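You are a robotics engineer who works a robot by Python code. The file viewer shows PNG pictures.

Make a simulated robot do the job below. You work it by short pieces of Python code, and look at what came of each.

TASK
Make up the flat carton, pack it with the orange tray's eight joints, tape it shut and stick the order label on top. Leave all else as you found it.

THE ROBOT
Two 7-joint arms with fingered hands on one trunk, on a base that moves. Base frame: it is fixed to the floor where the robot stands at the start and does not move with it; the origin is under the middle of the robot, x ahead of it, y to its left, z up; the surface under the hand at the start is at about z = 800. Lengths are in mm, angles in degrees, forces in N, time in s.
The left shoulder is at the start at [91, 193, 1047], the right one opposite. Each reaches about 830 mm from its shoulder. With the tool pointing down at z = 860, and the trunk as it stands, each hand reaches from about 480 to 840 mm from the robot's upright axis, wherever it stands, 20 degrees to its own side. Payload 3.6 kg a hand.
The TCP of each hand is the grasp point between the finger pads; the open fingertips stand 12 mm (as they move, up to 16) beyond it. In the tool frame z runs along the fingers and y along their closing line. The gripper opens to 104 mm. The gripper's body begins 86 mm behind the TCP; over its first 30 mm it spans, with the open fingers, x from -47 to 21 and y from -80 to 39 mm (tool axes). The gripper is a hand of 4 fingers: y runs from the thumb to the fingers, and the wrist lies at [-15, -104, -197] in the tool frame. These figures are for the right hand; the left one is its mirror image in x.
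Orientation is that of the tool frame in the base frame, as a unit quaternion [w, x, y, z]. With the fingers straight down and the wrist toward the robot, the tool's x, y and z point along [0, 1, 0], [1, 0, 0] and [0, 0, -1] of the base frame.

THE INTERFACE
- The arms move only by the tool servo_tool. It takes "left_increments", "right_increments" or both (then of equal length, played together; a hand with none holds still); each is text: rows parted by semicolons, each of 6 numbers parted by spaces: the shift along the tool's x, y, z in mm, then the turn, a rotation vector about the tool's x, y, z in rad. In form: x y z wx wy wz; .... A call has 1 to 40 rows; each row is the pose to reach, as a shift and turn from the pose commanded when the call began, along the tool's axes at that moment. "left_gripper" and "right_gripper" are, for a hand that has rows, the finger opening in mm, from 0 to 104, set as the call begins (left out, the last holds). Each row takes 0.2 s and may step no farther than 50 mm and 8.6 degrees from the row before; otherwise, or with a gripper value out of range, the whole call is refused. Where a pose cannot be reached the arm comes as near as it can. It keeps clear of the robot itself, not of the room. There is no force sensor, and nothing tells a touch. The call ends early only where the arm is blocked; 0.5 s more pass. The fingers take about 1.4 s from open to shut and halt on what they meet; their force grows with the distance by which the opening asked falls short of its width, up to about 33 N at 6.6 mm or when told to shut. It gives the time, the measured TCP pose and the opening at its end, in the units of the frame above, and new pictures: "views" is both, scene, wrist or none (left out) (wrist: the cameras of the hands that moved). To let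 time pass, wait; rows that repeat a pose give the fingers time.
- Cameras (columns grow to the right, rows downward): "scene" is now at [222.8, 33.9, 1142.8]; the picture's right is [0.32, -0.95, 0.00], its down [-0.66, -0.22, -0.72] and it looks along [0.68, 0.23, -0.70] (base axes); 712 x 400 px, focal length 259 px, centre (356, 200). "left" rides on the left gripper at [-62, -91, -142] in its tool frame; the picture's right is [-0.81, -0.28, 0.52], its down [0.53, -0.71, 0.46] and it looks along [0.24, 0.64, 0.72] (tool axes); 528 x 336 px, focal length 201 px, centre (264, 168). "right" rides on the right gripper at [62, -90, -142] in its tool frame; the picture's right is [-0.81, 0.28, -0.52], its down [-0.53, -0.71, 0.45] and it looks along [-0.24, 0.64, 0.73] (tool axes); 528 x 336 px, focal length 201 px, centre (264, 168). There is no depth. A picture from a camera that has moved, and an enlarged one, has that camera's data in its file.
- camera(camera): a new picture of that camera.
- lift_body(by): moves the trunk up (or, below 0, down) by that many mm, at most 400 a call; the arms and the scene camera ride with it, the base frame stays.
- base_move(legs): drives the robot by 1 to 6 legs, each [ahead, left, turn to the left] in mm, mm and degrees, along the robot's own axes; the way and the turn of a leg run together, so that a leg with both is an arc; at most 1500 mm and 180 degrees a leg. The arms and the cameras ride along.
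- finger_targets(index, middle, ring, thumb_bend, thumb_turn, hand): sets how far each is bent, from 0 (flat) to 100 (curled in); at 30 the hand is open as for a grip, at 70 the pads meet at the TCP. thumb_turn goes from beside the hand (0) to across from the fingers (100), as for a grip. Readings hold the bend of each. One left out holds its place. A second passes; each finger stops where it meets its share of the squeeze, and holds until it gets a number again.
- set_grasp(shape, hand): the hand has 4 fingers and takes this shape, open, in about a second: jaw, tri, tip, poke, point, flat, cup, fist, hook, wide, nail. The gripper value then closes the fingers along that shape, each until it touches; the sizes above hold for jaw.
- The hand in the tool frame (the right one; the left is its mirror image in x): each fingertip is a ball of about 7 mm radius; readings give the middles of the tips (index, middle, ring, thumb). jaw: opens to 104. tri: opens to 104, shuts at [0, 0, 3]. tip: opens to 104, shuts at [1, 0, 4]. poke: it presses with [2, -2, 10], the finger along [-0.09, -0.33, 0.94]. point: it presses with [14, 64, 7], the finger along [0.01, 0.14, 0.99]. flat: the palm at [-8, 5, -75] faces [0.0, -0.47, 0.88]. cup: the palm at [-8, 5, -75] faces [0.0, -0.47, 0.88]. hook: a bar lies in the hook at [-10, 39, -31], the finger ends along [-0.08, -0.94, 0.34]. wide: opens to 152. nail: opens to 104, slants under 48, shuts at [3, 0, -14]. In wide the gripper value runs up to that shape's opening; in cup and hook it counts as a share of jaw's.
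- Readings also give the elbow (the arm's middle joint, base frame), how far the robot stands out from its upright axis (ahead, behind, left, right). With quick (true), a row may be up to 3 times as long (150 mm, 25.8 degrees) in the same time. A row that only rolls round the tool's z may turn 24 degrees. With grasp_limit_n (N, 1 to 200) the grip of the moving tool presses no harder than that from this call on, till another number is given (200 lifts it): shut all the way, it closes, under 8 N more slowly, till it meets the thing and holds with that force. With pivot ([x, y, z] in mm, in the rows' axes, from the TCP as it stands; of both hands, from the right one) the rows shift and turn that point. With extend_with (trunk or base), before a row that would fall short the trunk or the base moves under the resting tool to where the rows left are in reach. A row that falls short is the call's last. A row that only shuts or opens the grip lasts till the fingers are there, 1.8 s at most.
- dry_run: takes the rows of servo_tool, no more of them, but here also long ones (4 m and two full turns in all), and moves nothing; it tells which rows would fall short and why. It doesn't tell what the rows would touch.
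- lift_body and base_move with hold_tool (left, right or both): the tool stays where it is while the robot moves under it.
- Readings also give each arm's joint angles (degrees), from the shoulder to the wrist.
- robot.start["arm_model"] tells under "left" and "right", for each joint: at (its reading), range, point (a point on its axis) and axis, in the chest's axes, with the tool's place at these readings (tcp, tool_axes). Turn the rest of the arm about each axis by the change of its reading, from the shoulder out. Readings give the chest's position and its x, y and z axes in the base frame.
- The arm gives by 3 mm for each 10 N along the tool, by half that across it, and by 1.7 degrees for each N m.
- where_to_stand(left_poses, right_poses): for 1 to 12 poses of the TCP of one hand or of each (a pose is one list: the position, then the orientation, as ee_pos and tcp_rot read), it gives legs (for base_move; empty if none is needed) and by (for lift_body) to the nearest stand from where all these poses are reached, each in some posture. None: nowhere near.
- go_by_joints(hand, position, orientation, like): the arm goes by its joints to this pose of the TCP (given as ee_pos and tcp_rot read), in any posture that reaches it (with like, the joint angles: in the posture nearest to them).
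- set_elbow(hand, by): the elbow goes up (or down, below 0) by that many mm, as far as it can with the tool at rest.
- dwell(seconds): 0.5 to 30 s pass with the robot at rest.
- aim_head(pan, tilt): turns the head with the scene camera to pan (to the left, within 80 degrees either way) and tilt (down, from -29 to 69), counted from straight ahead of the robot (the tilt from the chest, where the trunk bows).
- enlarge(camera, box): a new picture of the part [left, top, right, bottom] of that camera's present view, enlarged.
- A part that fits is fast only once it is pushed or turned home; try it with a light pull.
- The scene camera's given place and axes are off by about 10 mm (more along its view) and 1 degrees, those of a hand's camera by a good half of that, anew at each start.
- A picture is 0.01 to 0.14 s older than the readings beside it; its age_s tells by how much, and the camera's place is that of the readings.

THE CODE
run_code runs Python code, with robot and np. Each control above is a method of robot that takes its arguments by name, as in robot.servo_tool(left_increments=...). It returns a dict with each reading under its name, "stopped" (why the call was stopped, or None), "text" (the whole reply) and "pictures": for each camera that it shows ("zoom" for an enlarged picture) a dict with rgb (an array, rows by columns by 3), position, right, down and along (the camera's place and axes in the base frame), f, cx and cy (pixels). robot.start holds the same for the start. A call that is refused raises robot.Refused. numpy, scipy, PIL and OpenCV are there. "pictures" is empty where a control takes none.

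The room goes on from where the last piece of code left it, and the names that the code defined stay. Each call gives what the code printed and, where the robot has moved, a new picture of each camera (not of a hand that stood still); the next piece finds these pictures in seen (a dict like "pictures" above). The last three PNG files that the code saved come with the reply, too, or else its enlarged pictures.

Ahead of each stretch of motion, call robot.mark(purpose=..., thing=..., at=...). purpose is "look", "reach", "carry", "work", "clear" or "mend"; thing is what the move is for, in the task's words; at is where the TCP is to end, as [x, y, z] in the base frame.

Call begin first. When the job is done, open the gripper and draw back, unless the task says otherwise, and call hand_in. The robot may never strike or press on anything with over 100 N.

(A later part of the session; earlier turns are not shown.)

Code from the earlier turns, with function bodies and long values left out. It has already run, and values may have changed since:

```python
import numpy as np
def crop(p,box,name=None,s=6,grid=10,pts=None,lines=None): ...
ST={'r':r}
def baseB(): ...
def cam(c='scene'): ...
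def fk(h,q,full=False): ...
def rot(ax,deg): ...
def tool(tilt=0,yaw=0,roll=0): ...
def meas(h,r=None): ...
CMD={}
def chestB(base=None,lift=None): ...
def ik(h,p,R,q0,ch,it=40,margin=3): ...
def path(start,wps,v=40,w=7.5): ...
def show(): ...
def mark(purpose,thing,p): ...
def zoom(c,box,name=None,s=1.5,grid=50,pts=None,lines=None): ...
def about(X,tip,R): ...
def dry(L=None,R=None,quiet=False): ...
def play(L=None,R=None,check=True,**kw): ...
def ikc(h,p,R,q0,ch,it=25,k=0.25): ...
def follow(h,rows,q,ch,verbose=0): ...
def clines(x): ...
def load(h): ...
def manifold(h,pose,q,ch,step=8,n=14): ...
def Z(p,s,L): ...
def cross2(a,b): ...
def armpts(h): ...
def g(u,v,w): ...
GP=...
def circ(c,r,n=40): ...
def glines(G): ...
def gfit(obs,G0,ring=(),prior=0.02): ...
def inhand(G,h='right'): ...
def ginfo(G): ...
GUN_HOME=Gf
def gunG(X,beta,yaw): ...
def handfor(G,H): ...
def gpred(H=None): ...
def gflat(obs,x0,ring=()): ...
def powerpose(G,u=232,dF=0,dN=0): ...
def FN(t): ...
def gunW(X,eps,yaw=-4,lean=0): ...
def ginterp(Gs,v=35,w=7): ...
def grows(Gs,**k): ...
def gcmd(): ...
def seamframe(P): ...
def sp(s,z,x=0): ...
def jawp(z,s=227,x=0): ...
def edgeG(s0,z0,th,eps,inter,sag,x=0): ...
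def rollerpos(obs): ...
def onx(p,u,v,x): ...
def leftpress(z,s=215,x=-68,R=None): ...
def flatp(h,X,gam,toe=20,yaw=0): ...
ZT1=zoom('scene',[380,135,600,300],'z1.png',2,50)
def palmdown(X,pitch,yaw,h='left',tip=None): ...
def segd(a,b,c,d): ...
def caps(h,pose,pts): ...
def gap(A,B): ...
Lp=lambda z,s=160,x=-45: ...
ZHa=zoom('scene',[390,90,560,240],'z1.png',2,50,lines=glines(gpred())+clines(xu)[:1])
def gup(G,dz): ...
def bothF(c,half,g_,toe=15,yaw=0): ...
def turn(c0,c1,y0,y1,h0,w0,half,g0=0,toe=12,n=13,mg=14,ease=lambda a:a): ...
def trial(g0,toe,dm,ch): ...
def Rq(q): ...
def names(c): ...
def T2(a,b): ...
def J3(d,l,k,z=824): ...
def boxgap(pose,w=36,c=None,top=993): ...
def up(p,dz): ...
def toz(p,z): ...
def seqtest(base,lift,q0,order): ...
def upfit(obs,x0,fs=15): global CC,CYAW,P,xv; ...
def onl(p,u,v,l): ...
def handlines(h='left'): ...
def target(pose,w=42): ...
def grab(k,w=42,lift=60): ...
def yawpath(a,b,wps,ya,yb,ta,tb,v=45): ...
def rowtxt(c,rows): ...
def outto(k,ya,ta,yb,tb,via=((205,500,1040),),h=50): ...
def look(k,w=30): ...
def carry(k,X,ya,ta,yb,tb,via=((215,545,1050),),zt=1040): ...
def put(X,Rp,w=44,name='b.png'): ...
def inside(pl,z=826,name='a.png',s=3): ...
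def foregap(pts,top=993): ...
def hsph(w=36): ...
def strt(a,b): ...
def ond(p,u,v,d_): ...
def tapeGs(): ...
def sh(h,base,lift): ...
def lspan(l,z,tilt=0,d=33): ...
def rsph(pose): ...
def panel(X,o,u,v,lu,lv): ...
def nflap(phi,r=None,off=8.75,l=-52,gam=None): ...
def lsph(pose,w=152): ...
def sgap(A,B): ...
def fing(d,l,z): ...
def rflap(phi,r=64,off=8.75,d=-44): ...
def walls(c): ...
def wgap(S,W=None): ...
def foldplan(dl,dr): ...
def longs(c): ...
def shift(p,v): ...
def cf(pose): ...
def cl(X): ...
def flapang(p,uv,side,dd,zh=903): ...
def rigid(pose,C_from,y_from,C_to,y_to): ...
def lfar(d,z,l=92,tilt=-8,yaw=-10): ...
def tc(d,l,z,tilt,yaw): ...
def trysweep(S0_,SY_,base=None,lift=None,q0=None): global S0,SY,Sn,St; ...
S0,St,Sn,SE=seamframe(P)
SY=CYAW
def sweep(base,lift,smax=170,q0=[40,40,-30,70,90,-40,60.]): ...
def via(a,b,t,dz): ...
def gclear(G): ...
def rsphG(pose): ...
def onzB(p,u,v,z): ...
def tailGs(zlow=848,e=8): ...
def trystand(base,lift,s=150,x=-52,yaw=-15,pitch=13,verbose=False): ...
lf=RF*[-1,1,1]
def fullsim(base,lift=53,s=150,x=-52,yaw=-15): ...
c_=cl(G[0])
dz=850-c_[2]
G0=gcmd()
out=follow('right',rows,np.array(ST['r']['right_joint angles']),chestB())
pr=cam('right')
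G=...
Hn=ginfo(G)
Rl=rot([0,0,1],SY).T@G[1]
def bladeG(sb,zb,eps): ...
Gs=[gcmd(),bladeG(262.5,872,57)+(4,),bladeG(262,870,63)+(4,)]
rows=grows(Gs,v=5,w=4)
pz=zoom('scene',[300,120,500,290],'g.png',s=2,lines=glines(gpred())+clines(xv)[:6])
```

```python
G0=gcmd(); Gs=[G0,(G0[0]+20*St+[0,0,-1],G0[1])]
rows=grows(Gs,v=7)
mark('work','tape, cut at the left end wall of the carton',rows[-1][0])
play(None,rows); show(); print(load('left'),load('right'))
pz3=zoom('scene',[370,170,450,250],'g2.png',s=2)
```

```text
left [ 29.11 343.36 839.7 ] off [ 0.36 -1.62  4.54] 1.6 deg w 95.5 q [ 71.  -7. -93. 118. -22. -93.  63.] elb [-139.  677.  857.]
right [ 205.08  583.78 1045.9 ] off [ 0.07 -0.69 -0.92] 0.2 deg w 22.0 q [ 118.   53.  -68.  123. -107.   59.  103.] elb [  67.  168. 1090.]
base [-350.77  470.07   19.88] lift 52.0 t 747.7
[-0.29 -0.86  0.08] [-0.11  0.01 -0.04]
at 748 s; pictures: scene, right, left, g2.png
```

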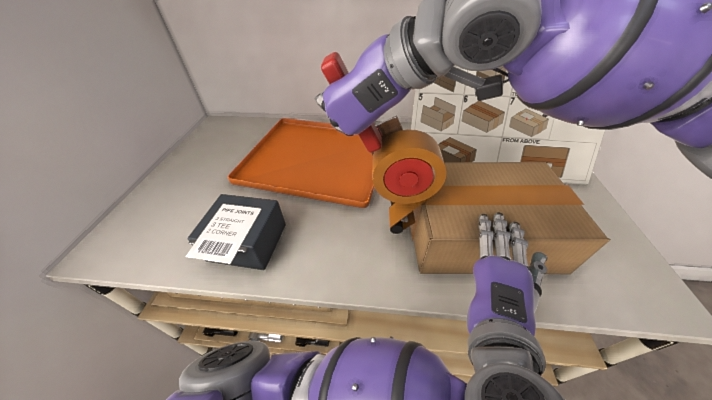

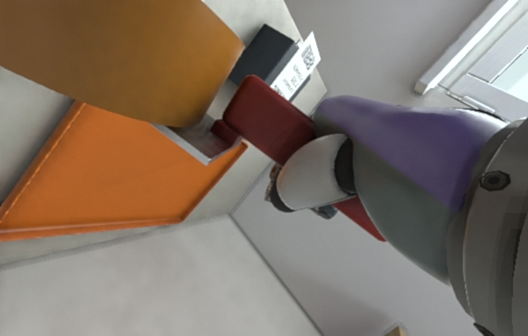

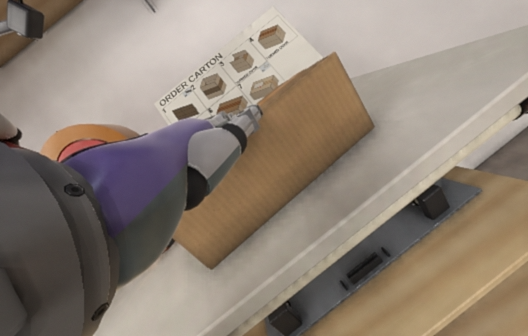

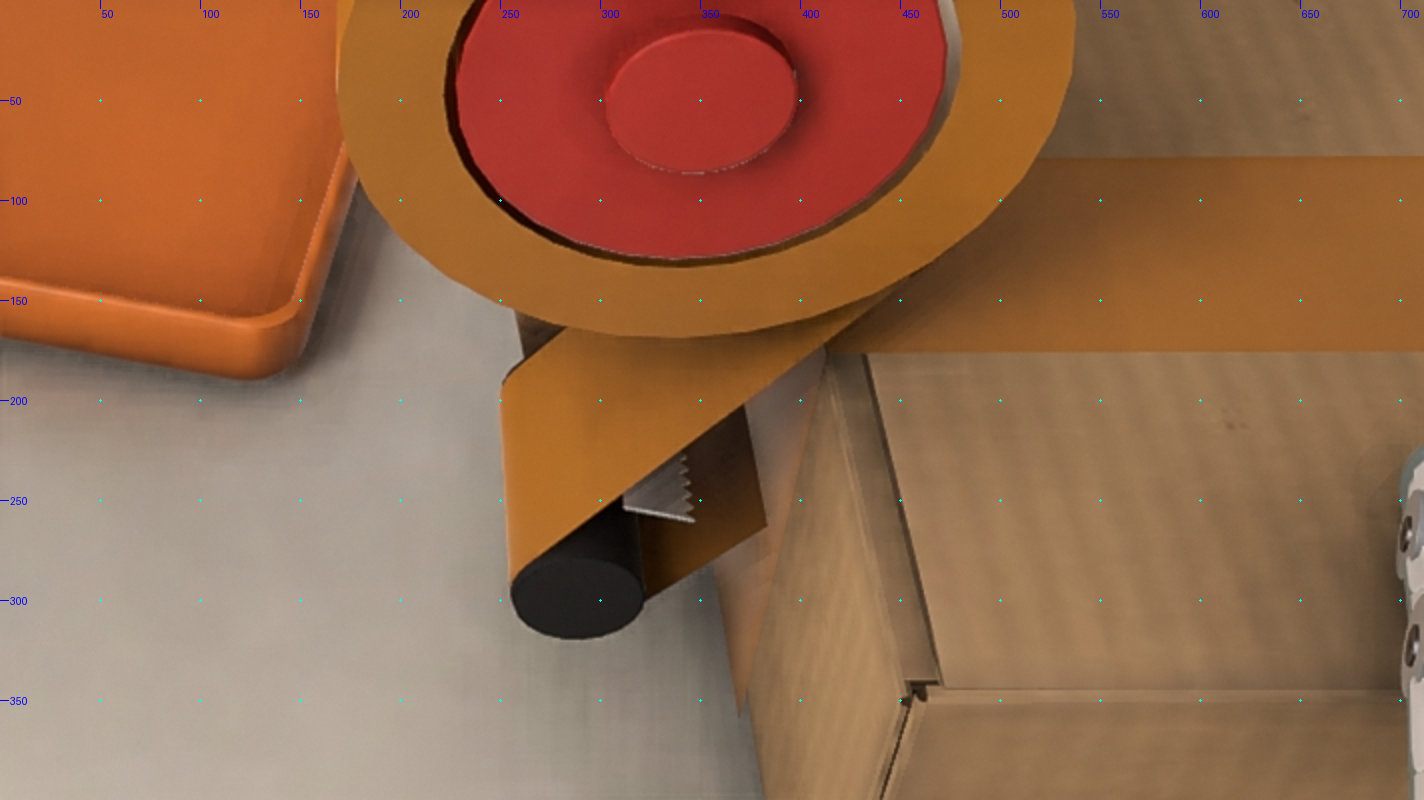

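```python
import linecache,re
ks=sorted([k for k in linecache.cache if re.fullmatch(r'code\d+',k)],key=lambda k:int(k[4:]))
print(len(ks),ks[:2],ks[-2:])
hit=[i for i,k in enumerate(ks[:-12]) if 'cut' in ''.join(linecache.getlines(k))]
print([ks[i] for i in hit])
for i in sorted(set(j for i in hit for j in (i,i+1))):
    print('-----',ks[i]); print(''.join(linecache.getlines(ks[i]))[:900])
```

```text
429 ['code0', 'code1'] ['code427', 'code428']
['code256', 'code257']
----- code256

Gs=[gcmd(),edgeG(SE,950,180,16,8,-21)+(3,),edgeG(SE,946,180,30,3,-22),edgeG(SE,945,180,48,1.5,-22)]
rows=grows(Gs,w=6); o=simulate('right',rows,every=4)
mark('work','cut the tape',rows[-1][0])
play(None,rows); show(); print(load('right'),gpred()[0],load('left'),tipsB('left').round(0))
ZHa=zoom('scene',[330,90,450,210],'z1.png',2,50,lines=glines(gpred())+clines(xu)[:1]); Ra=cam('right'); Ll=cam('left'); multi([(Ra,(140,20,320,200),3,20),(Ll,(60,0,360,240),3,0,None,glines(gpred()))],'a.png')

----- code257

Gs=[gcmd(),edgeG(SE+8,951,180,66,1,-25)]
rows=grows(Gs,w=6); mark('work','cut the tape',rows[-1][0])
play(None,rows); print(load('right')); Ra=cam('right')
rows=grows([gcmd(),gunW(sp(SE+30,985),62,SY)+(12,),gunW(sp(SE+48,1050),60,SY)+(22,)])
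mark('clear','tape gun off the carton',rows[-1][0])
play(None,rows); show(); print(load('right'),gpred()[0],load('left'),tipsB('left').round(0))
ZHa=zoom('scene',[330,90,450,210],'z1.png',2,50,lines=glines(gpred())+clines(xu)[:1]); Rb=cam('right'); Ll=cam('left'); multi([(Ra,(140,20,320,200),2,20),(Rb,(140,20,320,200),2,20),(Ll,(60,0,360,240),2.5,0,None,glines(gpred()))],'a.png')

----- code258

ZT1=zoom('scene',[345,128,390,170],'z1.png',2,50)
at 748 s; pictures: none, as the robot has not moved
```

```python
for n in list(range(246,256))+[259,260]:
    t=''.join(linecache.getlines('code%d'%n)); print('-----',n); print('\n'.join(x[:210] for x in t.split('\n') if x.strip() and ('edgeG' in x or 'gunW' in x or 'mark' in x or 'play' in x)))
for nm in ['Ra','Rb','ZT1','ZHa']: print(nm, nm in globals())
crop(ZT1,(0,0,712,400),'z1.png',1.5,50); crop(ZHa,(0,0,712,400),'z2.png',1.5,50)
```

```text
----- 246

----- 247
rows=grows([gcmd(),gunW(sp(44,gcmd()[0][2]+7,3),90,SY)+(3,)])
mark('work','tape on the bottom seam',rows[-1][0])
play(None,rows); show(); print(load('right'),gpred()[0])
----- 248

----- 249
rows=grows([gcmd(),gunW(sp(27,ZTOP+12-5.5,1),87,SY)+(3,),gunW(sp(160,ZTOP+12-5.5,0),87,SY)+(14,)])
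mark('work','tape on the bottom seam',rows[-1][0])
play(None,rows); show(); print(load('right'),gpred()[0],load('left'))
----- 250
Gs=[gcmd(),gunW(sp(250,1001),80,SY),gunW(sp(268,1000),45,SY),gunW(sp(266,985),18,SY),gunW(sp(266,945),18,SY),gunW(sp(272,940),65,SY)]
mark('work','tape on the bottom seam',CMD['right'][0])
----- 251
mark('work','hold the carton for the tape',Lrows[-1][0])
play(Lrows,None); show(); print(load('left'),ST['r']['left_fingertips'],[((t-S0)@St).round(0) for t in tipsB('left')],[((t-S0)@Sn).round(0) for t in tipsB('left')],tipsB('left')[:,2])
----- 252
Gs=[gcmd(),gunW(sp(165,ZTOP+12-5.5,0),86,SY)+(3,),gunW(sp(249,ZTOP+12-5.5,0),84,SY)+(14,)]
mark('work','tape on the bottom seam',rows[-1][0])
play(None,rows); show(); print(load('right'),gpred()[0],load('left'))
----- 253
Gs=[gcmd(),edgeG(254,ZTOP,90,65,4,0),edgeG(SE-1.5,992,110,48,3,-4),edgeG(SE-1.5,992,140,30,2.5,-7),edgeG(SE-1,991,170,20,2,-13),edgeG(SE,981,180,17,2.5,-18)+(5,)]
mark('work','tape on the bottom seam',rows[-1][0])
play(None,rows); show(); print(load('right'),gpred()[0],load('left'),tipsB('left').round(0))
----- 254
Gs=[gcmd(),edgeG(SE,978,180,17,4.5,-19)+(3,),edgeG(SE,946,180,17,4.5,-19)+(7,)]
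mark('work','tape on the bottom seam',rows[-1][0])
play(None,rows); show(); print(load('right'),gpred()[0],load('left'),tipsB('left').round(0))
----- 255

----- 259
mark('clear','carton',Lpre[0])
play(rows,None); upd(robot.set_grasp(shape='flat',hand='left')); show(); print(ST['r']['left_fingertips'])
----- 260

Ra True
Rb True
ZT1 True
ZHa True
at 748 s; pictures: z1.png, z2.png
```

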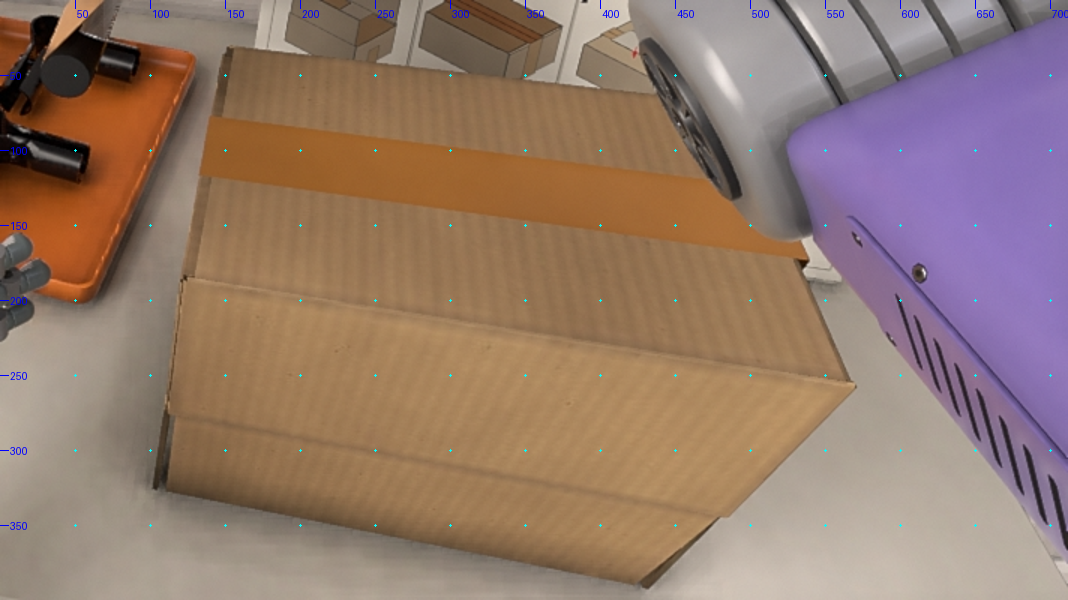

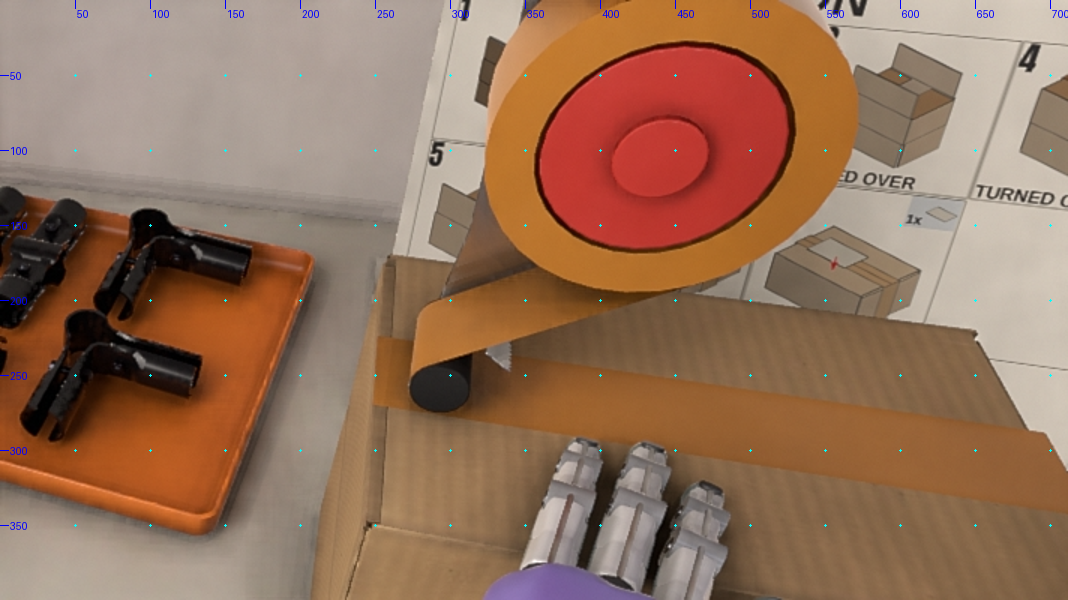

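```python
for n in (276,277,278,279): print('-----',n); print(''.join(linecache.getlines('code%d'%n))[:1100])
pz=zoom('scene',[300,120,500,290],'g.png',s=2,lines=glines(gpred()))
```

```text
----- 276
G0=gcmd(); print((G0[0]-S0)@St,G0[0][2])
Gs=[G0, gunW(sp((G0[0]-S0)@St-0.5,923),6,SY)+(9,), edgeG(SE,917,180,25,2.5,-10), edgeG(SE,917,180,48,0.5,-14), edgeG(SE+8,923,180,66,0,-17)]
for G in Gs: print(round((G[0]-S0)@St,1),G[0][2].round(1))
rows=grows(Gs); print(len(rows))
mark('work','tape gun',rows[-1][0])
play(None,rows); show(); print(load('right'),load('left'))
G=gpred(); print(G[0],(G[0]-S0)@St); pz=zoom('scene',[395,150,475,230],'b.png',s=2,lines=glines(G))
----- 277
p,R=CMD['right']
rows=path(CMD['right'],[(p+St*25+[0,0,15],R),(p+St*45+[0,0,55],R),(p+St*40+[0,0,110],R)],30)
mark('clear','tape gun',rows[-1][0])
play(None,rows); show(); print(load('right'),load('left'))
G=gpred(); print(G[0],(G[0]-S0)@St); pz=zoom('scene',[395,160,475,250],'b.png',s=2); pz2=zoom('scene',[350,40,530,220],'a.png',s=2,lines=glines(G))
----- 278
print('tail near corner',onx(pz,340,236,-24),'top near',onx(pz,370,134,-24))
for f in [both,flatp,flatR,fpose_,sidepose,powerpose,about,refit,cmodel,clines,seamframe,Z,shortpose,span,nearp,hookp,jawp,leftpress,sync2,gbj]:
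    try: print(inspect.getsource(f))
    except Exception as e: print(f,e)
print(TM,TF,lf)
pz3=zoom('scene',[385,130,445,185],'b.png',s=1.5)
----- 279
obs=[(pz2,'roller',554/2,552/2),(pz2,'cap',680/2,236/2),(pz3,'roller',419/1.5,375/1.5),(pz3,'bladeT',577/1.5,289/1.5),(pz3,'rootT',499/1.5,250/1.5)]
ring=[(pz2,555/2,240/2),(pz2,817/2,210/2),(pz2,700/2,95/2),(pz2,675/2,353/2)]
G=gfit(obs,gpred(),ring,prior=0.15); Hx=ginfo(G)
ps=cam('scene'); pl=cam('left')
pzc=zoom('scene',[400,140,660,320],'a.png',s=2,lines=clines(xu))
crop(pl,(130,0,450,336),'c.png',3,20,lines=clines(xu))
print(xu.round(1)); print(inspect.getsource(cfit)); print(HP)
at 748 s; pictures: g.png
```

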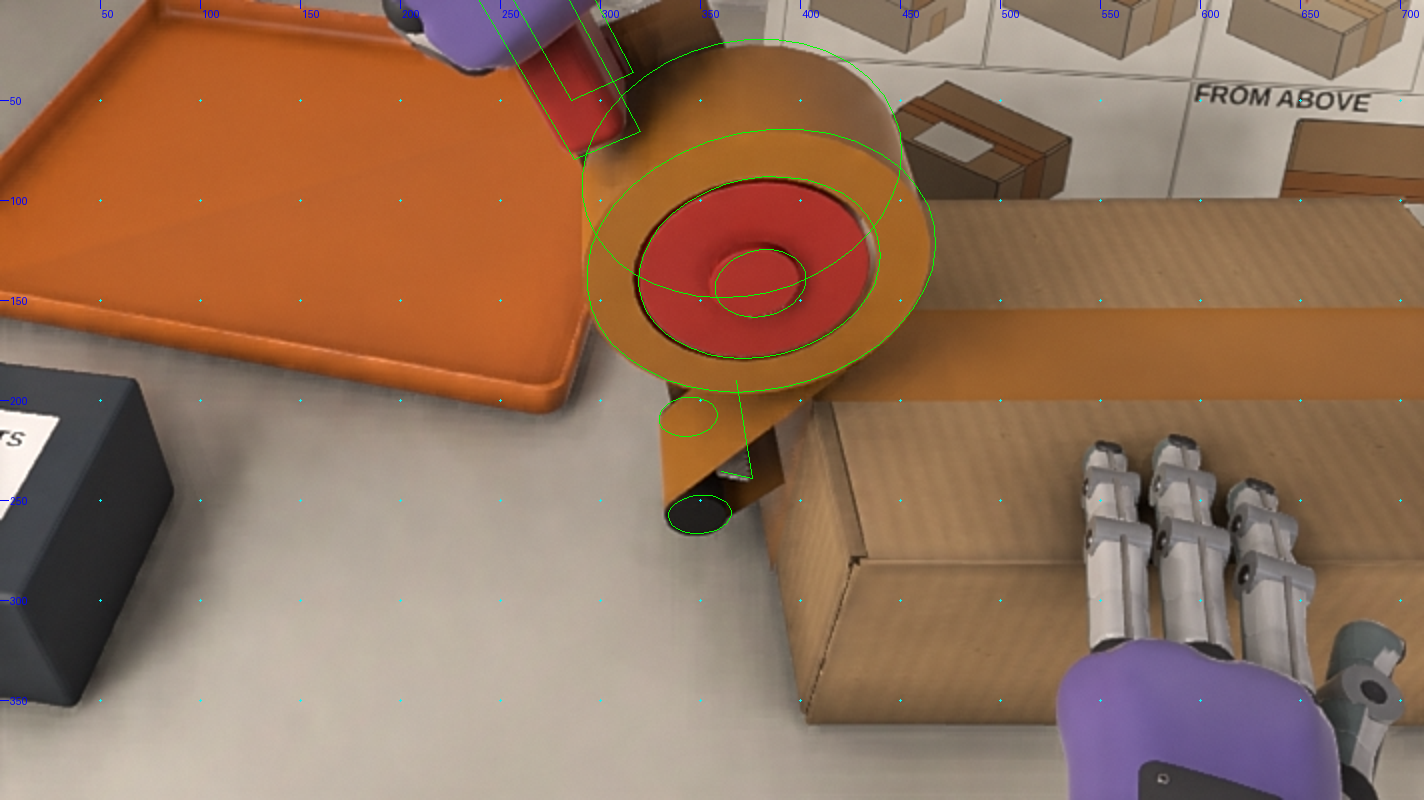

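```python
p,R=CMD['right']
rows=path(CMD['right'],[(p+St*10+[0,0,15],R),(p+St*28+[0,0,55],R),(p+St*25+[0,0,100],R)],25)
mark('work','tape, cut at the left end wall of the carton',rows[-1][0])
play(None,rows); show(); print(load('right'),load('left'))
pz=zoom('scene',[320,100,500,280],'g.png',s=2,lines=glines(gpred()))
pz3=zoom('scene',[360,150,460,260],'g2.png',s=2)
```

```text
left [ 29.24 343.3  839.6 ] off [ 0.48 -1.68  4.44] 1.4 deg w 95.5 q [ 71.  -8. -93. 119. -22. -93.  63.] elb [-137.  678.  854.]
right [ 203.14  609.23 1147.  ] off [ 0.27 -0.15  0.18] 0.2 deg w 22.0 q [131.  44. -63. 113. -97.  69. 102.] elb [  87.  213. 1143.]
base [-350.67  470.11   19.89] lift 52.0 t 749.2
[-0.04 -0.02 -0.09] [-0.29 -0.76  0.04]
at 749 s; pictures: scene, right, g.png, g2.png
```

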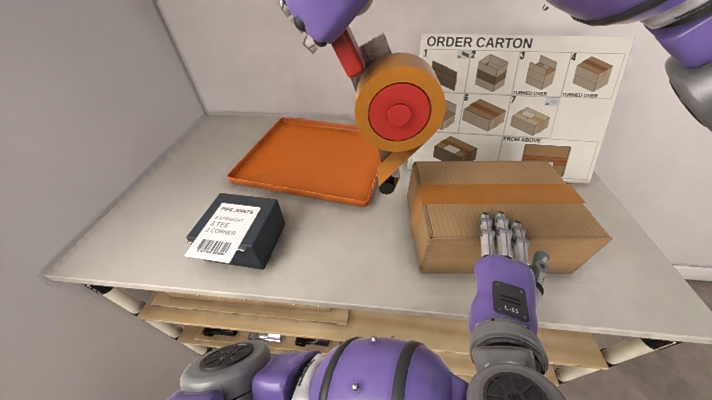

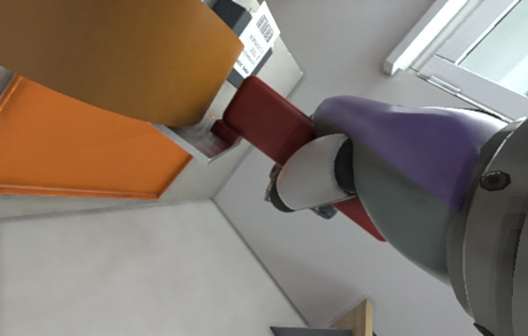

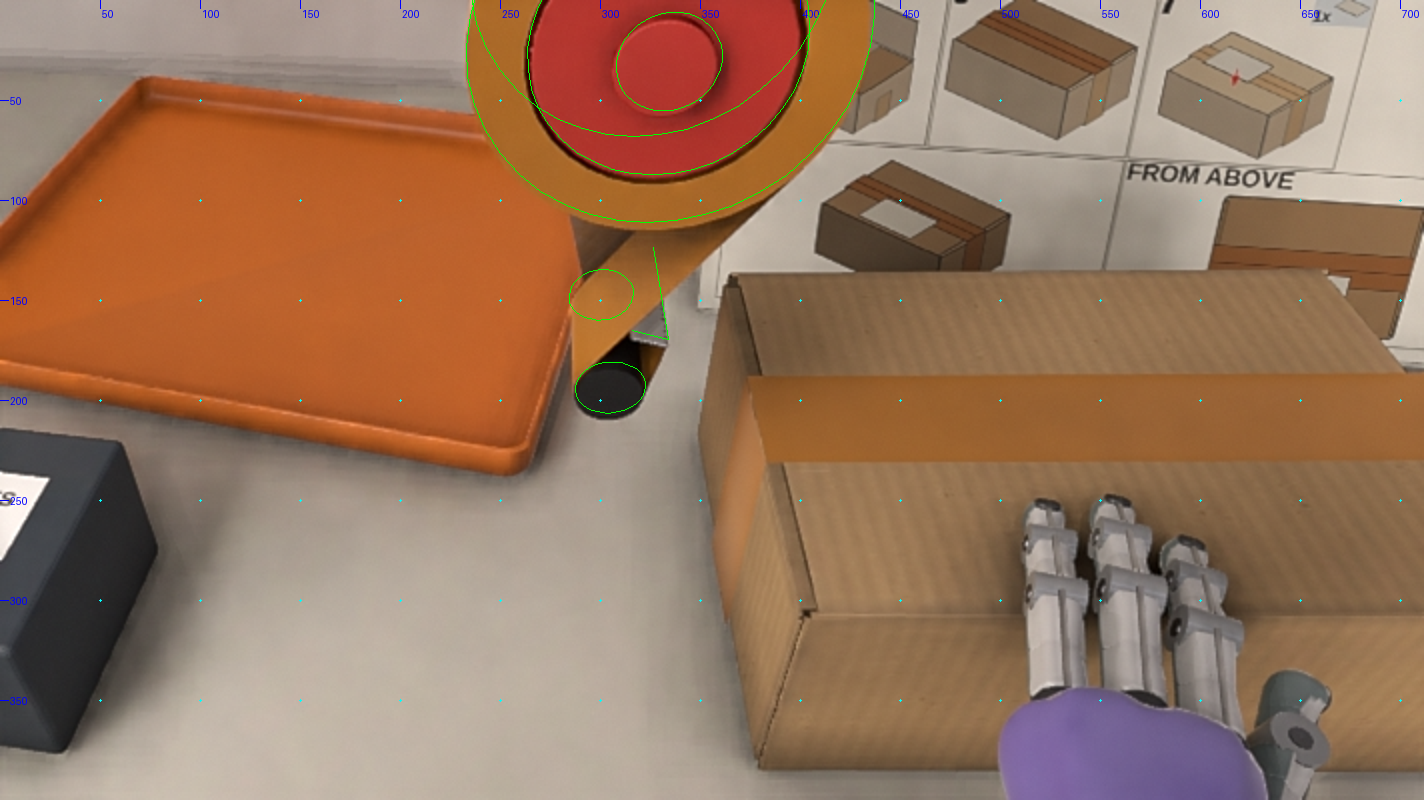

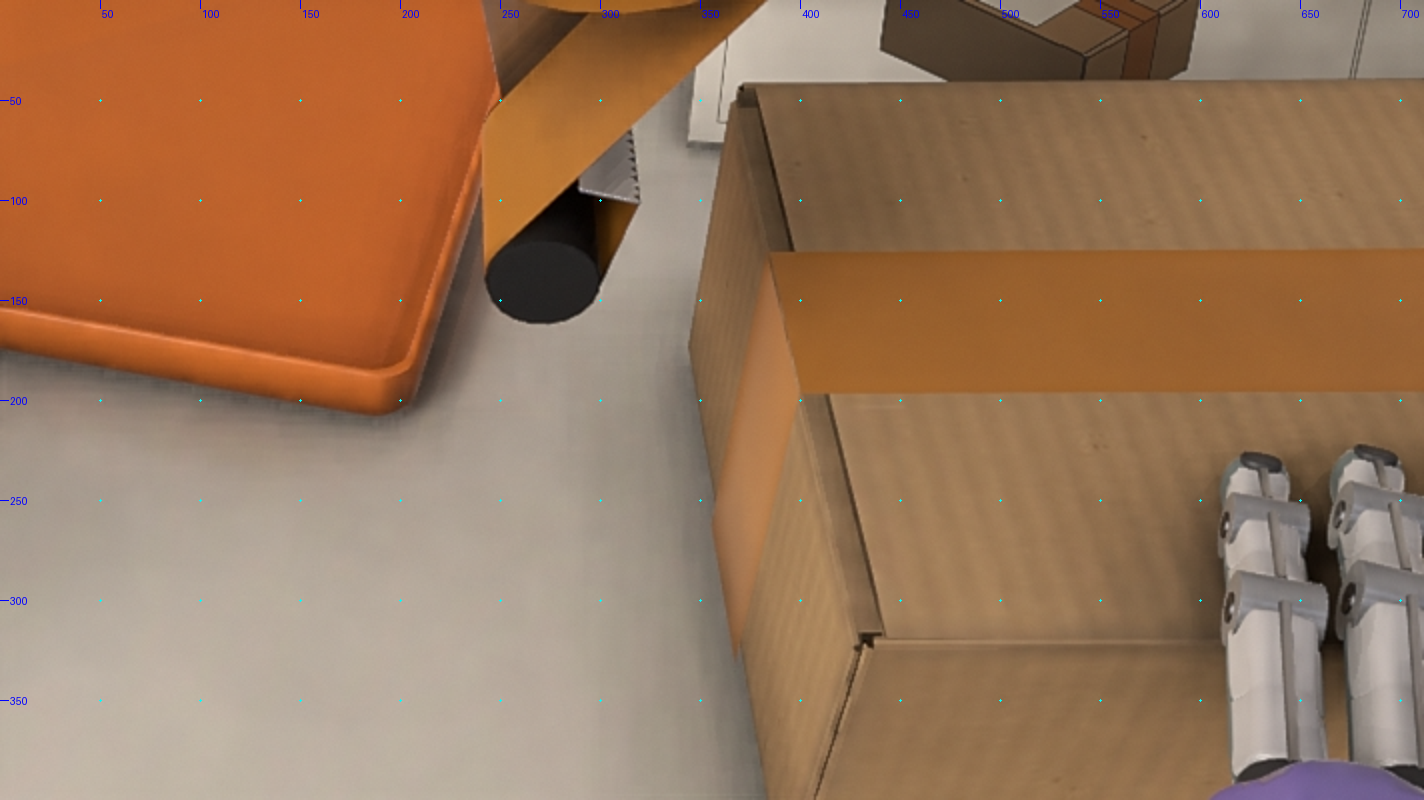

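```python
pa=zoom('scene',[170,180,300,280],'a.png',s=2)
pb=zoom('scene',[420,95,600,185],'b.png',s=2)
pc_=zoom('scene',[20,100,400,300],'c.png',s=2,lines=glines(GUN_HOME) if isinstance(GUN_HOME,tuple) else None)
print(GUN_HOME)
```

```text
(array([ 132.94, 1069.01,  831.6 ]), array([[-1.  ,  0.01,  0.01],
       [ 0.01,  1.  ,  0.09],
       [-0.01,  0.09, -1.  ]]))
at 749 s; pictures: a.png, b.png, c.png
```

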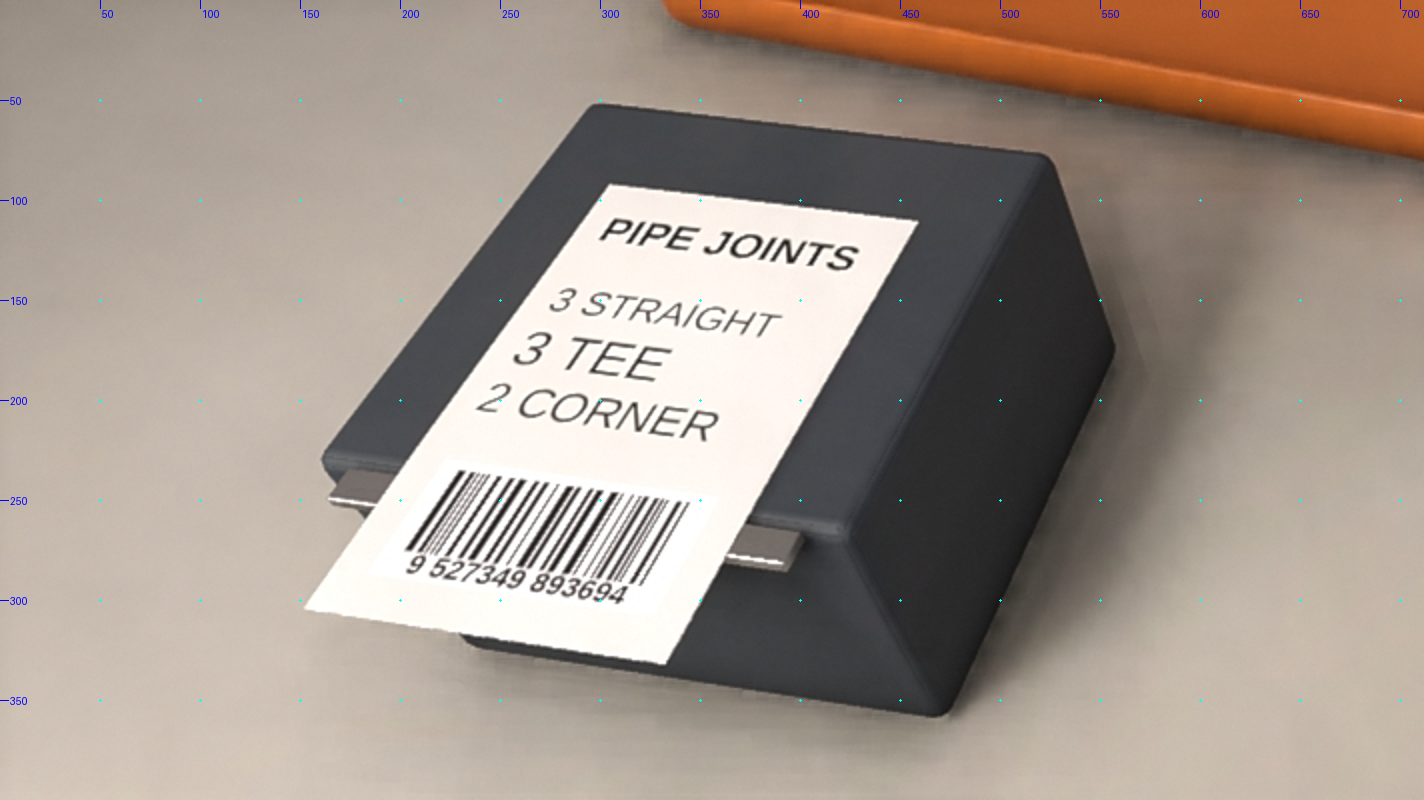

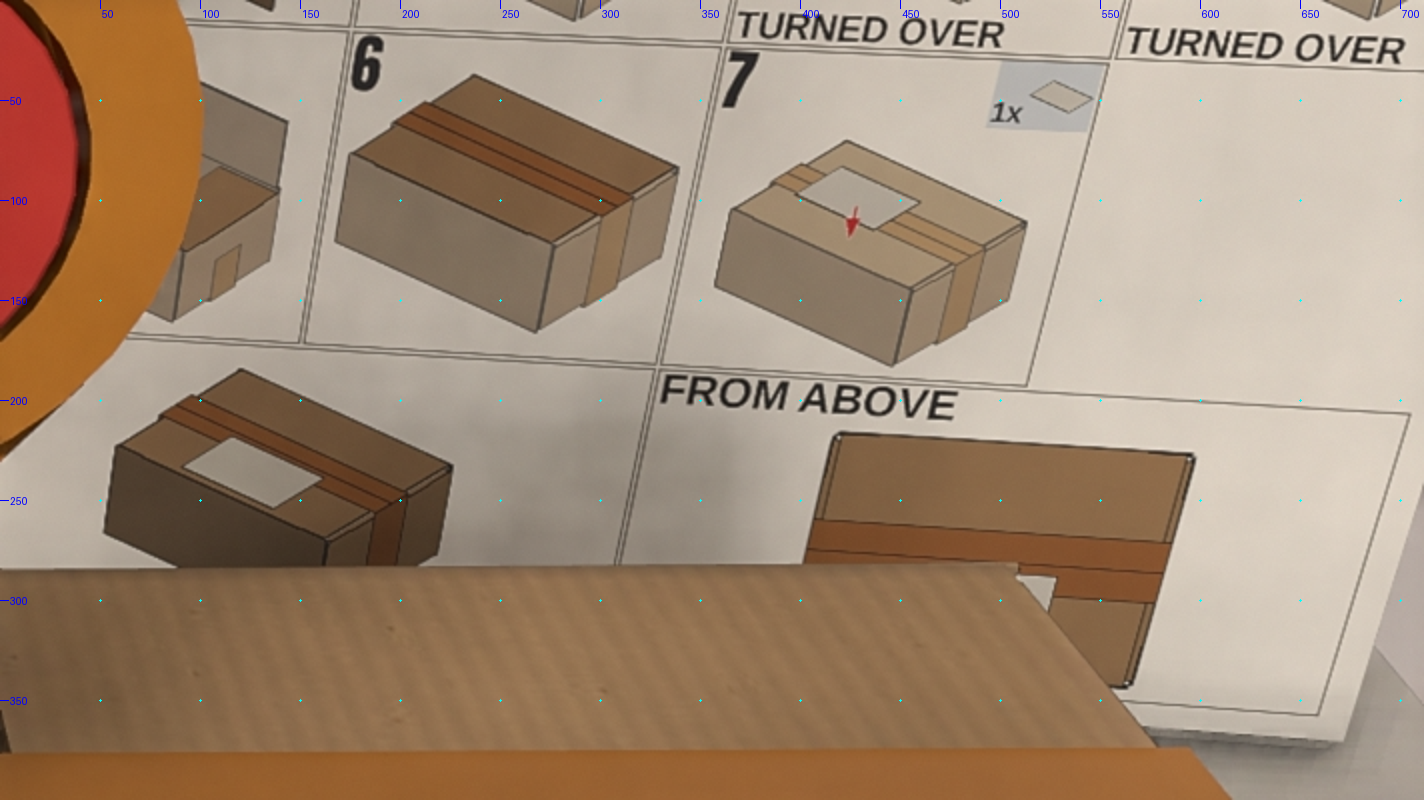

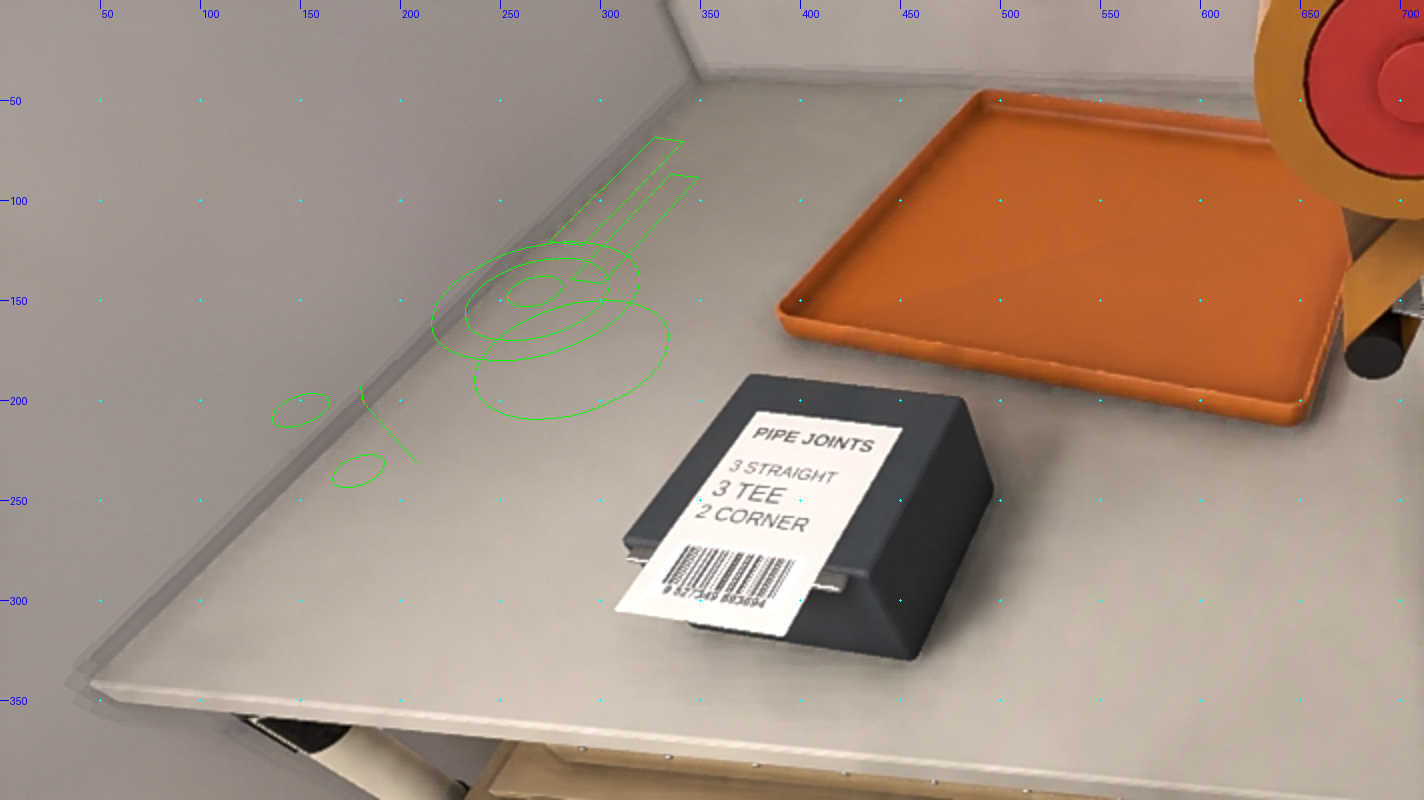

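```python
def homeG(beta,dz=0,dl=-8):
    G=gunG([0,0,0],beta,-0.7); return np.array([133,1067+dl,801.5+dz])-G[1]@g(-12,0,-26),G[1]
print(homeG(0)[0],(homeG(0)[0]+homeG(0)[1]@GP['cap']).round(0))
qR=np.array(ST['r']['right_joint angles']); print(qR)
HP_=[handfor(homeG(b,dz),Hn) for b,dz in [(40,90),(18,40),(18,0),(8,0)]]; HP_.append(up(HP_[-1],100))
for p_ in HP_: print(p_[0].round(0),'wrist',(p_[0]+p_[1]@[-15,-104,-197]).round(0),'cam',(p_[0]+p_[1]@[64,-97,-149]).round(0))
for b in [(-300,640,40),(-300,680,35),(-300,720,30),(-300,680,50),(-300,620,55),(-310,595,70),(-300,720,45)]:
    for lift_ in (52,0,-50):
        ch=chestB(np.array(b,float),lift_); rows=path(HP_[0],HP_[1:],v=60,w=12)
        q0=ikc('right',*HP_[0],np.array([110,40,-60,60,-60,50,60.]),ch,it=10)[0]
        out=follow('right',rows,q0,ch); Q=np.array([o[0] for o in out]); k=int(np.argmin([r_[0][2] for r_ in rows]))
        print(b,lift_,'err %.0f'%max(o[1] for o in out),'q4min %.0f'%Q[:,3].min(),out[k][0].round(0),'elb',out[k][3][3].round(0))
```

```text
[ 145.   1058.85  827.5 ] [249. 996. 858.]
[130.9  43.6 -63.3 112.6 -96.8  69.1 102. ]
[ 333. 1049. 1014.] wrist [ 297.  872. 1145.] cam [ 255.  884. 1063.]
[ 364. 1049.  880.] wrist [ 379.  871. 1014.] cam [310. 884. 954.]
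[ 364. 1049.  840.] wrist [379. 871. 974.] cam [310. 884. 914.]
[ 367. 1049.  799.] wrist [406. 871. 929.] cam [327. 884. 881.]
[ 367. 1049.  899.] wrist [ 406.  871. 1029.] cam [327. 884. 981.]
(-300, 640, 40) 52 err 19 q4min 11 [100.  18. -63.  25. -52.  48.  89.] elb [ 152.  678. 1000.]
(-300, 640, 40) 0 err 6 q4min 6 [110.  16. -62.  19. -54.  56.  92.] elb [164. 698. 977.]
(-300, 640, 40) -50 err 0 q4min 26 [116.  19. -61.  26. -58.  59. 100.] elb [179. 690. 945.]
(-300, 680, 35) 52 err 16 q4min 18 [101.  14. -64.  21. -51.  52.  86.] elb [ 146.  699. 1003.]
(-300, 680, 35) 0 err 3 q4min 13 [111.  11. -62.  13. -53.  61.  88.] elb [156. 723. 983.]
(-300, 680, 35) -50 err 0 q4min 31 [115.  19. -62.  31. -57.  59. 101.] elb [181. 688. 939.]
(-300, 720, 30) 52 err 15 q4min 7 [100.  13. -65.  25. -51.  53.  87.] elb [ 144.  703. 1000.]
(-300, 720, 30) 0 err 4 q4min 7 [112.   8. -63.  11. -52.  65.  86.] elb [150. 740. 986.]
(-300, 720, 30) -50 err 0 q4min 34 [115.  18. -63.  34. -57.  60. 101.] elb [177. 693. 936.]
(-300, 680, 50) 52 err 0 q4min 35 [ 95.  38. -63.  35. -44.  53.  89.] elb [186. 694. 994.]
(-300, 680, 50) 0 err 0 q4min 51 [101.  46. -63.  51. -49.  50. 101.] elb [207. 662. 960.]
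(-300, 680, 50) -50 err 0 q4min 59 [107.  50. -62.  59. -54.  51. 110.] elb [217. 651. 928.]
(-300, 620, 55) 52 err 1 q4min 11 [101.  28. -60.  11. -45.  59.  82.] elb [ 164.  729. 1011.]
(-300, 620, 55) 0 err 0 q4min 41 [102.  42. -62.  41. -50.  51.  99.] elb [202. 668. 963.]
(-300, 620, 55) -50 err 0 q4min 50 [109.  47. -61.  50. -55.  51. 109.] elb [215. 652. 930.]
(-310, 595, 70) 52 err 0 q4min 28 [ 91.  52. -61.  28. -34.  54.  85.] elb [ 181.  704. 1005.]
(-310, 595, 70) 0 err 0 q4min 46 [ 96.  62. -62.  46. -38.  49.  96.] elb [204. 669. 976.]
(-310, 595, 70) -50 err 0 q4min 54 [102.  67. -60.  54. -44.  49. 105.] elb [213. 655. 945.]
(-300, 720, 45) 52 err 0 q4min 38 [ 95.  37. -64.  38. -45.  54.  89.] elb [183. 696. 992.]
(-300, 720, 45) 0 err 0 q4min 54 [101.  45. -64.  54. -49.  51. 100.] elb [202. 666. 959.]
(-300, 720, 45) -50 err 0 q4min 61 [107.  48. -63.  61. -53.  52. 109.] elb [212. 655. 926.]
at 749 s; pictures: none, as the robot has not moved
```

```python
WL=np.array([15,-104,-197.])
def byw(W,tilt,yaw,roll=0): return about(W,WL,tool(tilt,yaw,roll))
a=CMD['left']; qL=np.array(ST['r']['left_joint angles'])
Lw=[shift(a,[-12,3,30]),byw([-105,470,985],26,-45),byw([-70,620,950],20,-62),byw([-110,770,900],5,-65),byw([-220,815,800],-22,-60),byw([-315,775,670],-45,-55)]
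Lr=path(a,Lw,v=48,w=8.2); ol=follow('left',Lr,qL,chestB())
cR=caps('right',meas('right'),armpts('right'))
for p_,o in list(zip(Lr,ol))[::2]+[(Lr[-1],ol[-1])]:
    T=p_[0]+lf@p_[1].T
    print(p_[0].round(0),'tip',T[1].round(0),'cam',(p_[0]+p_[1]@[-64,-97,-149]).round(0),'err %.0f'%o[1],o[0].round(0),'elb',o[3][3].round(0),'gapR %.0f'%gap(caps('left',p_,o[3]),cR))
print(len(Lr)); dry(Lr)
def rfr(X,b): return (np.array(X)-[b[0],b[1],0])@rot([0,0,1],b[2])
def bfr(X,b): return np.array([b[0],b[1],0])+rot([0,0,1],b[2])@X
for nm,X in [('elb',ol[-1][3][3]),('wr',ol[-1][3][5]),('tip',T[1])]:
    r_=rfr(X,baseB()); print(nm,r_.round(0),bfr(r_,(-302,700,50)).round(0),bfr(r_,(-300,363,10)).round(0))
```

```text
[ 17. 348. 865.] tip [101. 336. 932.] cam [-150.  326.  951.] err 0 [ 70. -10. -90. 123. -20. -98.  58.] elb [-138.  665.  854.] gapR 32
[ 14. 340. 859.] tip [ 94. 305. 925.] cam [-151.  362.  948.] err 0 [ 73.  -3. -87. 125.  -7. -84.  52.] elb [-134.  703.  858.] gapR 64
[ 12. 332. 854.] tip [ 80. 277. 917.] cam [-142.  395.  945.] err 0 [ 78.   2. -85. 125.   8. -69.  44.] elb [-121.  738.  877.] gapR 96
[  3. 400. 827.] tip [ 65. 333. 886.] cam [-137.  480.  926.] err 0 [ 83.  18. -85. 129.  22. -56.  36.] elb [-140.  824.  900.] gapR 168
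[ -6. 467. 800.] tip [ 47. 389. 855.] cam [-129.  563.  907.] err 0 [ 91.  32. -89. 129.  40. -39.  22.] elb [-166.  894.  945.] gapR 193
[-32. 542. 765.] tip [ 21. 458. 810.] cam [-148.  629.  886.] err 0 [ 94.  45. -96. 132.  49. -34.  11.] elb [-211.  939.  974.] gapR 218
[-59. 617. 730.] tip [ -6. 528. 764.] cam [-168.  694.  864.] err 0 [  98.   56. -103.  130.   61.  -30.   -7.] elb [-257.  968. 1004.] gapR 255
[-97. 676. 690.] tip [-42. 585. 710.] cam [-197.  737.  839.] err 0 [  96.   64. -107.  129.   63.  -31.  -17.] elb [-298.  979. 1012.] gapR 269
[-147.  721.  646.] tip [-88. 630. 648.] cam [-237.  757.  808.] err 0 [  88.   68. -107.  128.   53.  -35.  -14.] elb [-331.  980. 1006.] gapR 269
[-197.  766.  601.] tip [-136.  677.  587.] cam [-276.  776.  772.] err 0 [  79.   71. -106.  124.   43.  -37.  -11.] elb [-354.  978. 1000.] gapR 269
[-258.  796.  548.] tip [-196.  713.  515.] cam [-320.  777.  725.] err 0 [  68.   69. -105.  118.   28.  -41.   -2.] elb [-366.  969.  977.] gapR 269
[-329.  812.  487.] tip [-269.  739.  435.] cam [-371.  761.  664.] err 0 [  55.   62. -104.  107.   16.  -46.    9.] elb [-372.  946.  933.] gapR 269
[-365.  820.  457.] tip [-306.  753.  395.] cam [-396.  753.  631.] err 0 [  50.   57. -103.   99.   12.  -48.   13.] elb [-376.  929.  908.] gapR 269
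24
left hand would fall short: row 1 (row 1: the arm would meet the other arm; short by 6.0 mm and 0.0 degrees; another posture of the arm reaches the last pose; with extend_with the robot looks for a place from which the rows are in reach)
elb [132. 440. 908.] [-554. 1084.  908.] [-246.  819.  908.]
wr [137. 275. 671.] [-424.  982.  671.] [-213.  657.  671.]
tip [138. 251. 395.] [-405.  967.  395.] [-207.  634.  395.]
at 749 s; pictures: scene
```

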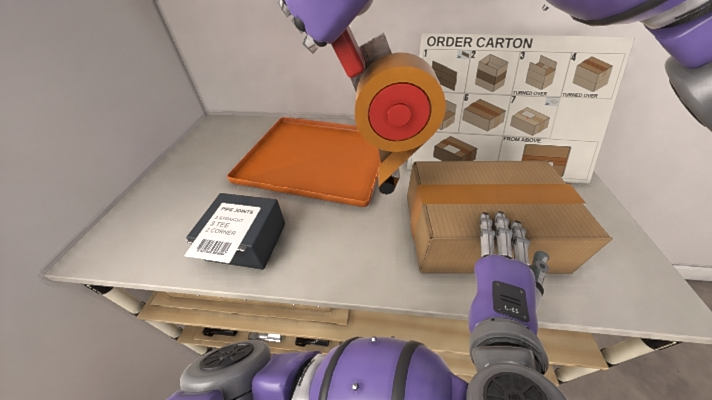

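```python
c_,C_=chestB()
def fkB(h,q,ch=None):
    c,C=ch or chestB(); P_,Rt,pts,axs=fk(h,np.array(q,float),True); return (c+C@P_,C@Rt),pts@C.T+c
for q in ([30,12,-10,50,0,0,0],[20,15,-10,70,0,-20,0],[30,20,-40,60,0,-20,0],[35,25,-60,55,0,-20,0],[15,15,-20,80,0,-40,0]):
    pose,pts=fkB('left',q); b=baseB()
    print(q,'elb',rfr(pts[3],b).round(0),'wr',rfr(pts[5],b).round(0),'tip',rfr(pose[0]+pose[1]@lf[1],b).round(0),'F',(pose[1]@[0,.88,.47]).round(2),'N',(pose[1]@[0,-.47,.88]).round(2))
for W in ([-315,760,600],[-330,750,560]):
    pose=byw(W,-50,-55); q1=ik('left',pose[0],pose[1],ol[-1][0],chestB())[0]
    for qq,pp in manifold('left',pose,q1,chestB(),step=8,n=10)[::3]: print('  ',W,qq.round(0),rfr(pp[3],baseB()).round(0))
```

```text
[30, 12, -10, 50, 0, 0, 0] elb [ 95. 253. 787.] wr [283. 261. 567.] tip [517. 241. 421.] F [ 0.91  0.21 -0.34] N [-0.37  0.13 -0.92]
[20, 15, -10, 70, 0, -20, 0] elb [ 43. 269. 793.] wr [263. 257. 605.] tip [468. 244. 420.] F [ 0.84  0.2  -0.5 ] N [-0.53  0.12 -0.84]
[30, 20, -40, 60, 0, -20, 0] elb [ 89. 282. 794.] wr [258. 198. 574.] tip [412. 118. 359.] F [ 0.76 -0.15 -0.63] N [-0.53  0.41 -0.74]
[35, 25, -60, 55, 0, -20, 0] elb [107. 302. 801.] wr [226. 209. 554.] tip [332. 125. 313.] F [ 0.59 -0.28 -0.75] N [-0.47  0.63 -0.61]
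[15, 15, -20, 80, 0, -40, 0] elb [ 15. 264. 797.] wr [233. 192. 620.] tip [371. 158. 384.] F [ 0.68  0.05 -0.73] N [-0.73  0.13 -0.67]
   [-315, 760, 600] [  1.   5.   6.  79.  -7. -50. -73.] [-58. 223. 816.]
   [-315, 760, 600] [  4.  26. -23.  79.   1. -51. -43.] [-32. 320. 832.]
   [-315, 760, 600] [ 18.  41. -56.  79.   8. -50. -17.] [ 35. 379. 847.]
   [-315, 760, 600] [ 40.  45. -91.  79.  12. -47.   6.] [110. 395. 856.]
   [-315, 760, 600] [  60.   40. -127.   79.   15.  -42.   30.] [183. 376. 861.]
   [-315, 760, 600] [  74.   26. -158.   79.   15.  -37.   60.] [248. 319. 860.]
   [-315, 760, 600] [  77.    7. -183.   79.   10.  -33.   94.] [275. 234. 851.]
   [-330, 750, 560] [  6.   2.  10.  65. -10. -40. -75.] [-35. 208. 804.]
   [-330, 750, 560] [  8.  20. -21.  65.  -3. -42. -45.] [-20. 290. 815.]
   [-330, 750, 560] [ 19.  33. -55.  65.   5. -42. -18.] [ 34. 344. 824.]
   [-330, 750, 560] [ 37.  38. -91.  65.  11. -40.   7.] [101. 361. 830.]
   [-330, 750, 560] [  55.   33. -127.   65.   15.  -36.   33.] [167. 342. 832.]
   [-330, 750, 560] [  65.   20. -159.   65.   16.  -31.   63.] [219. 289. 829.]
   [-330, 750, 560] [  67.    4. -187.   65.   12.  -27.   98.] [234. 217. 821.]
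at 749 s; pictures: none, as the robot has not moved
```

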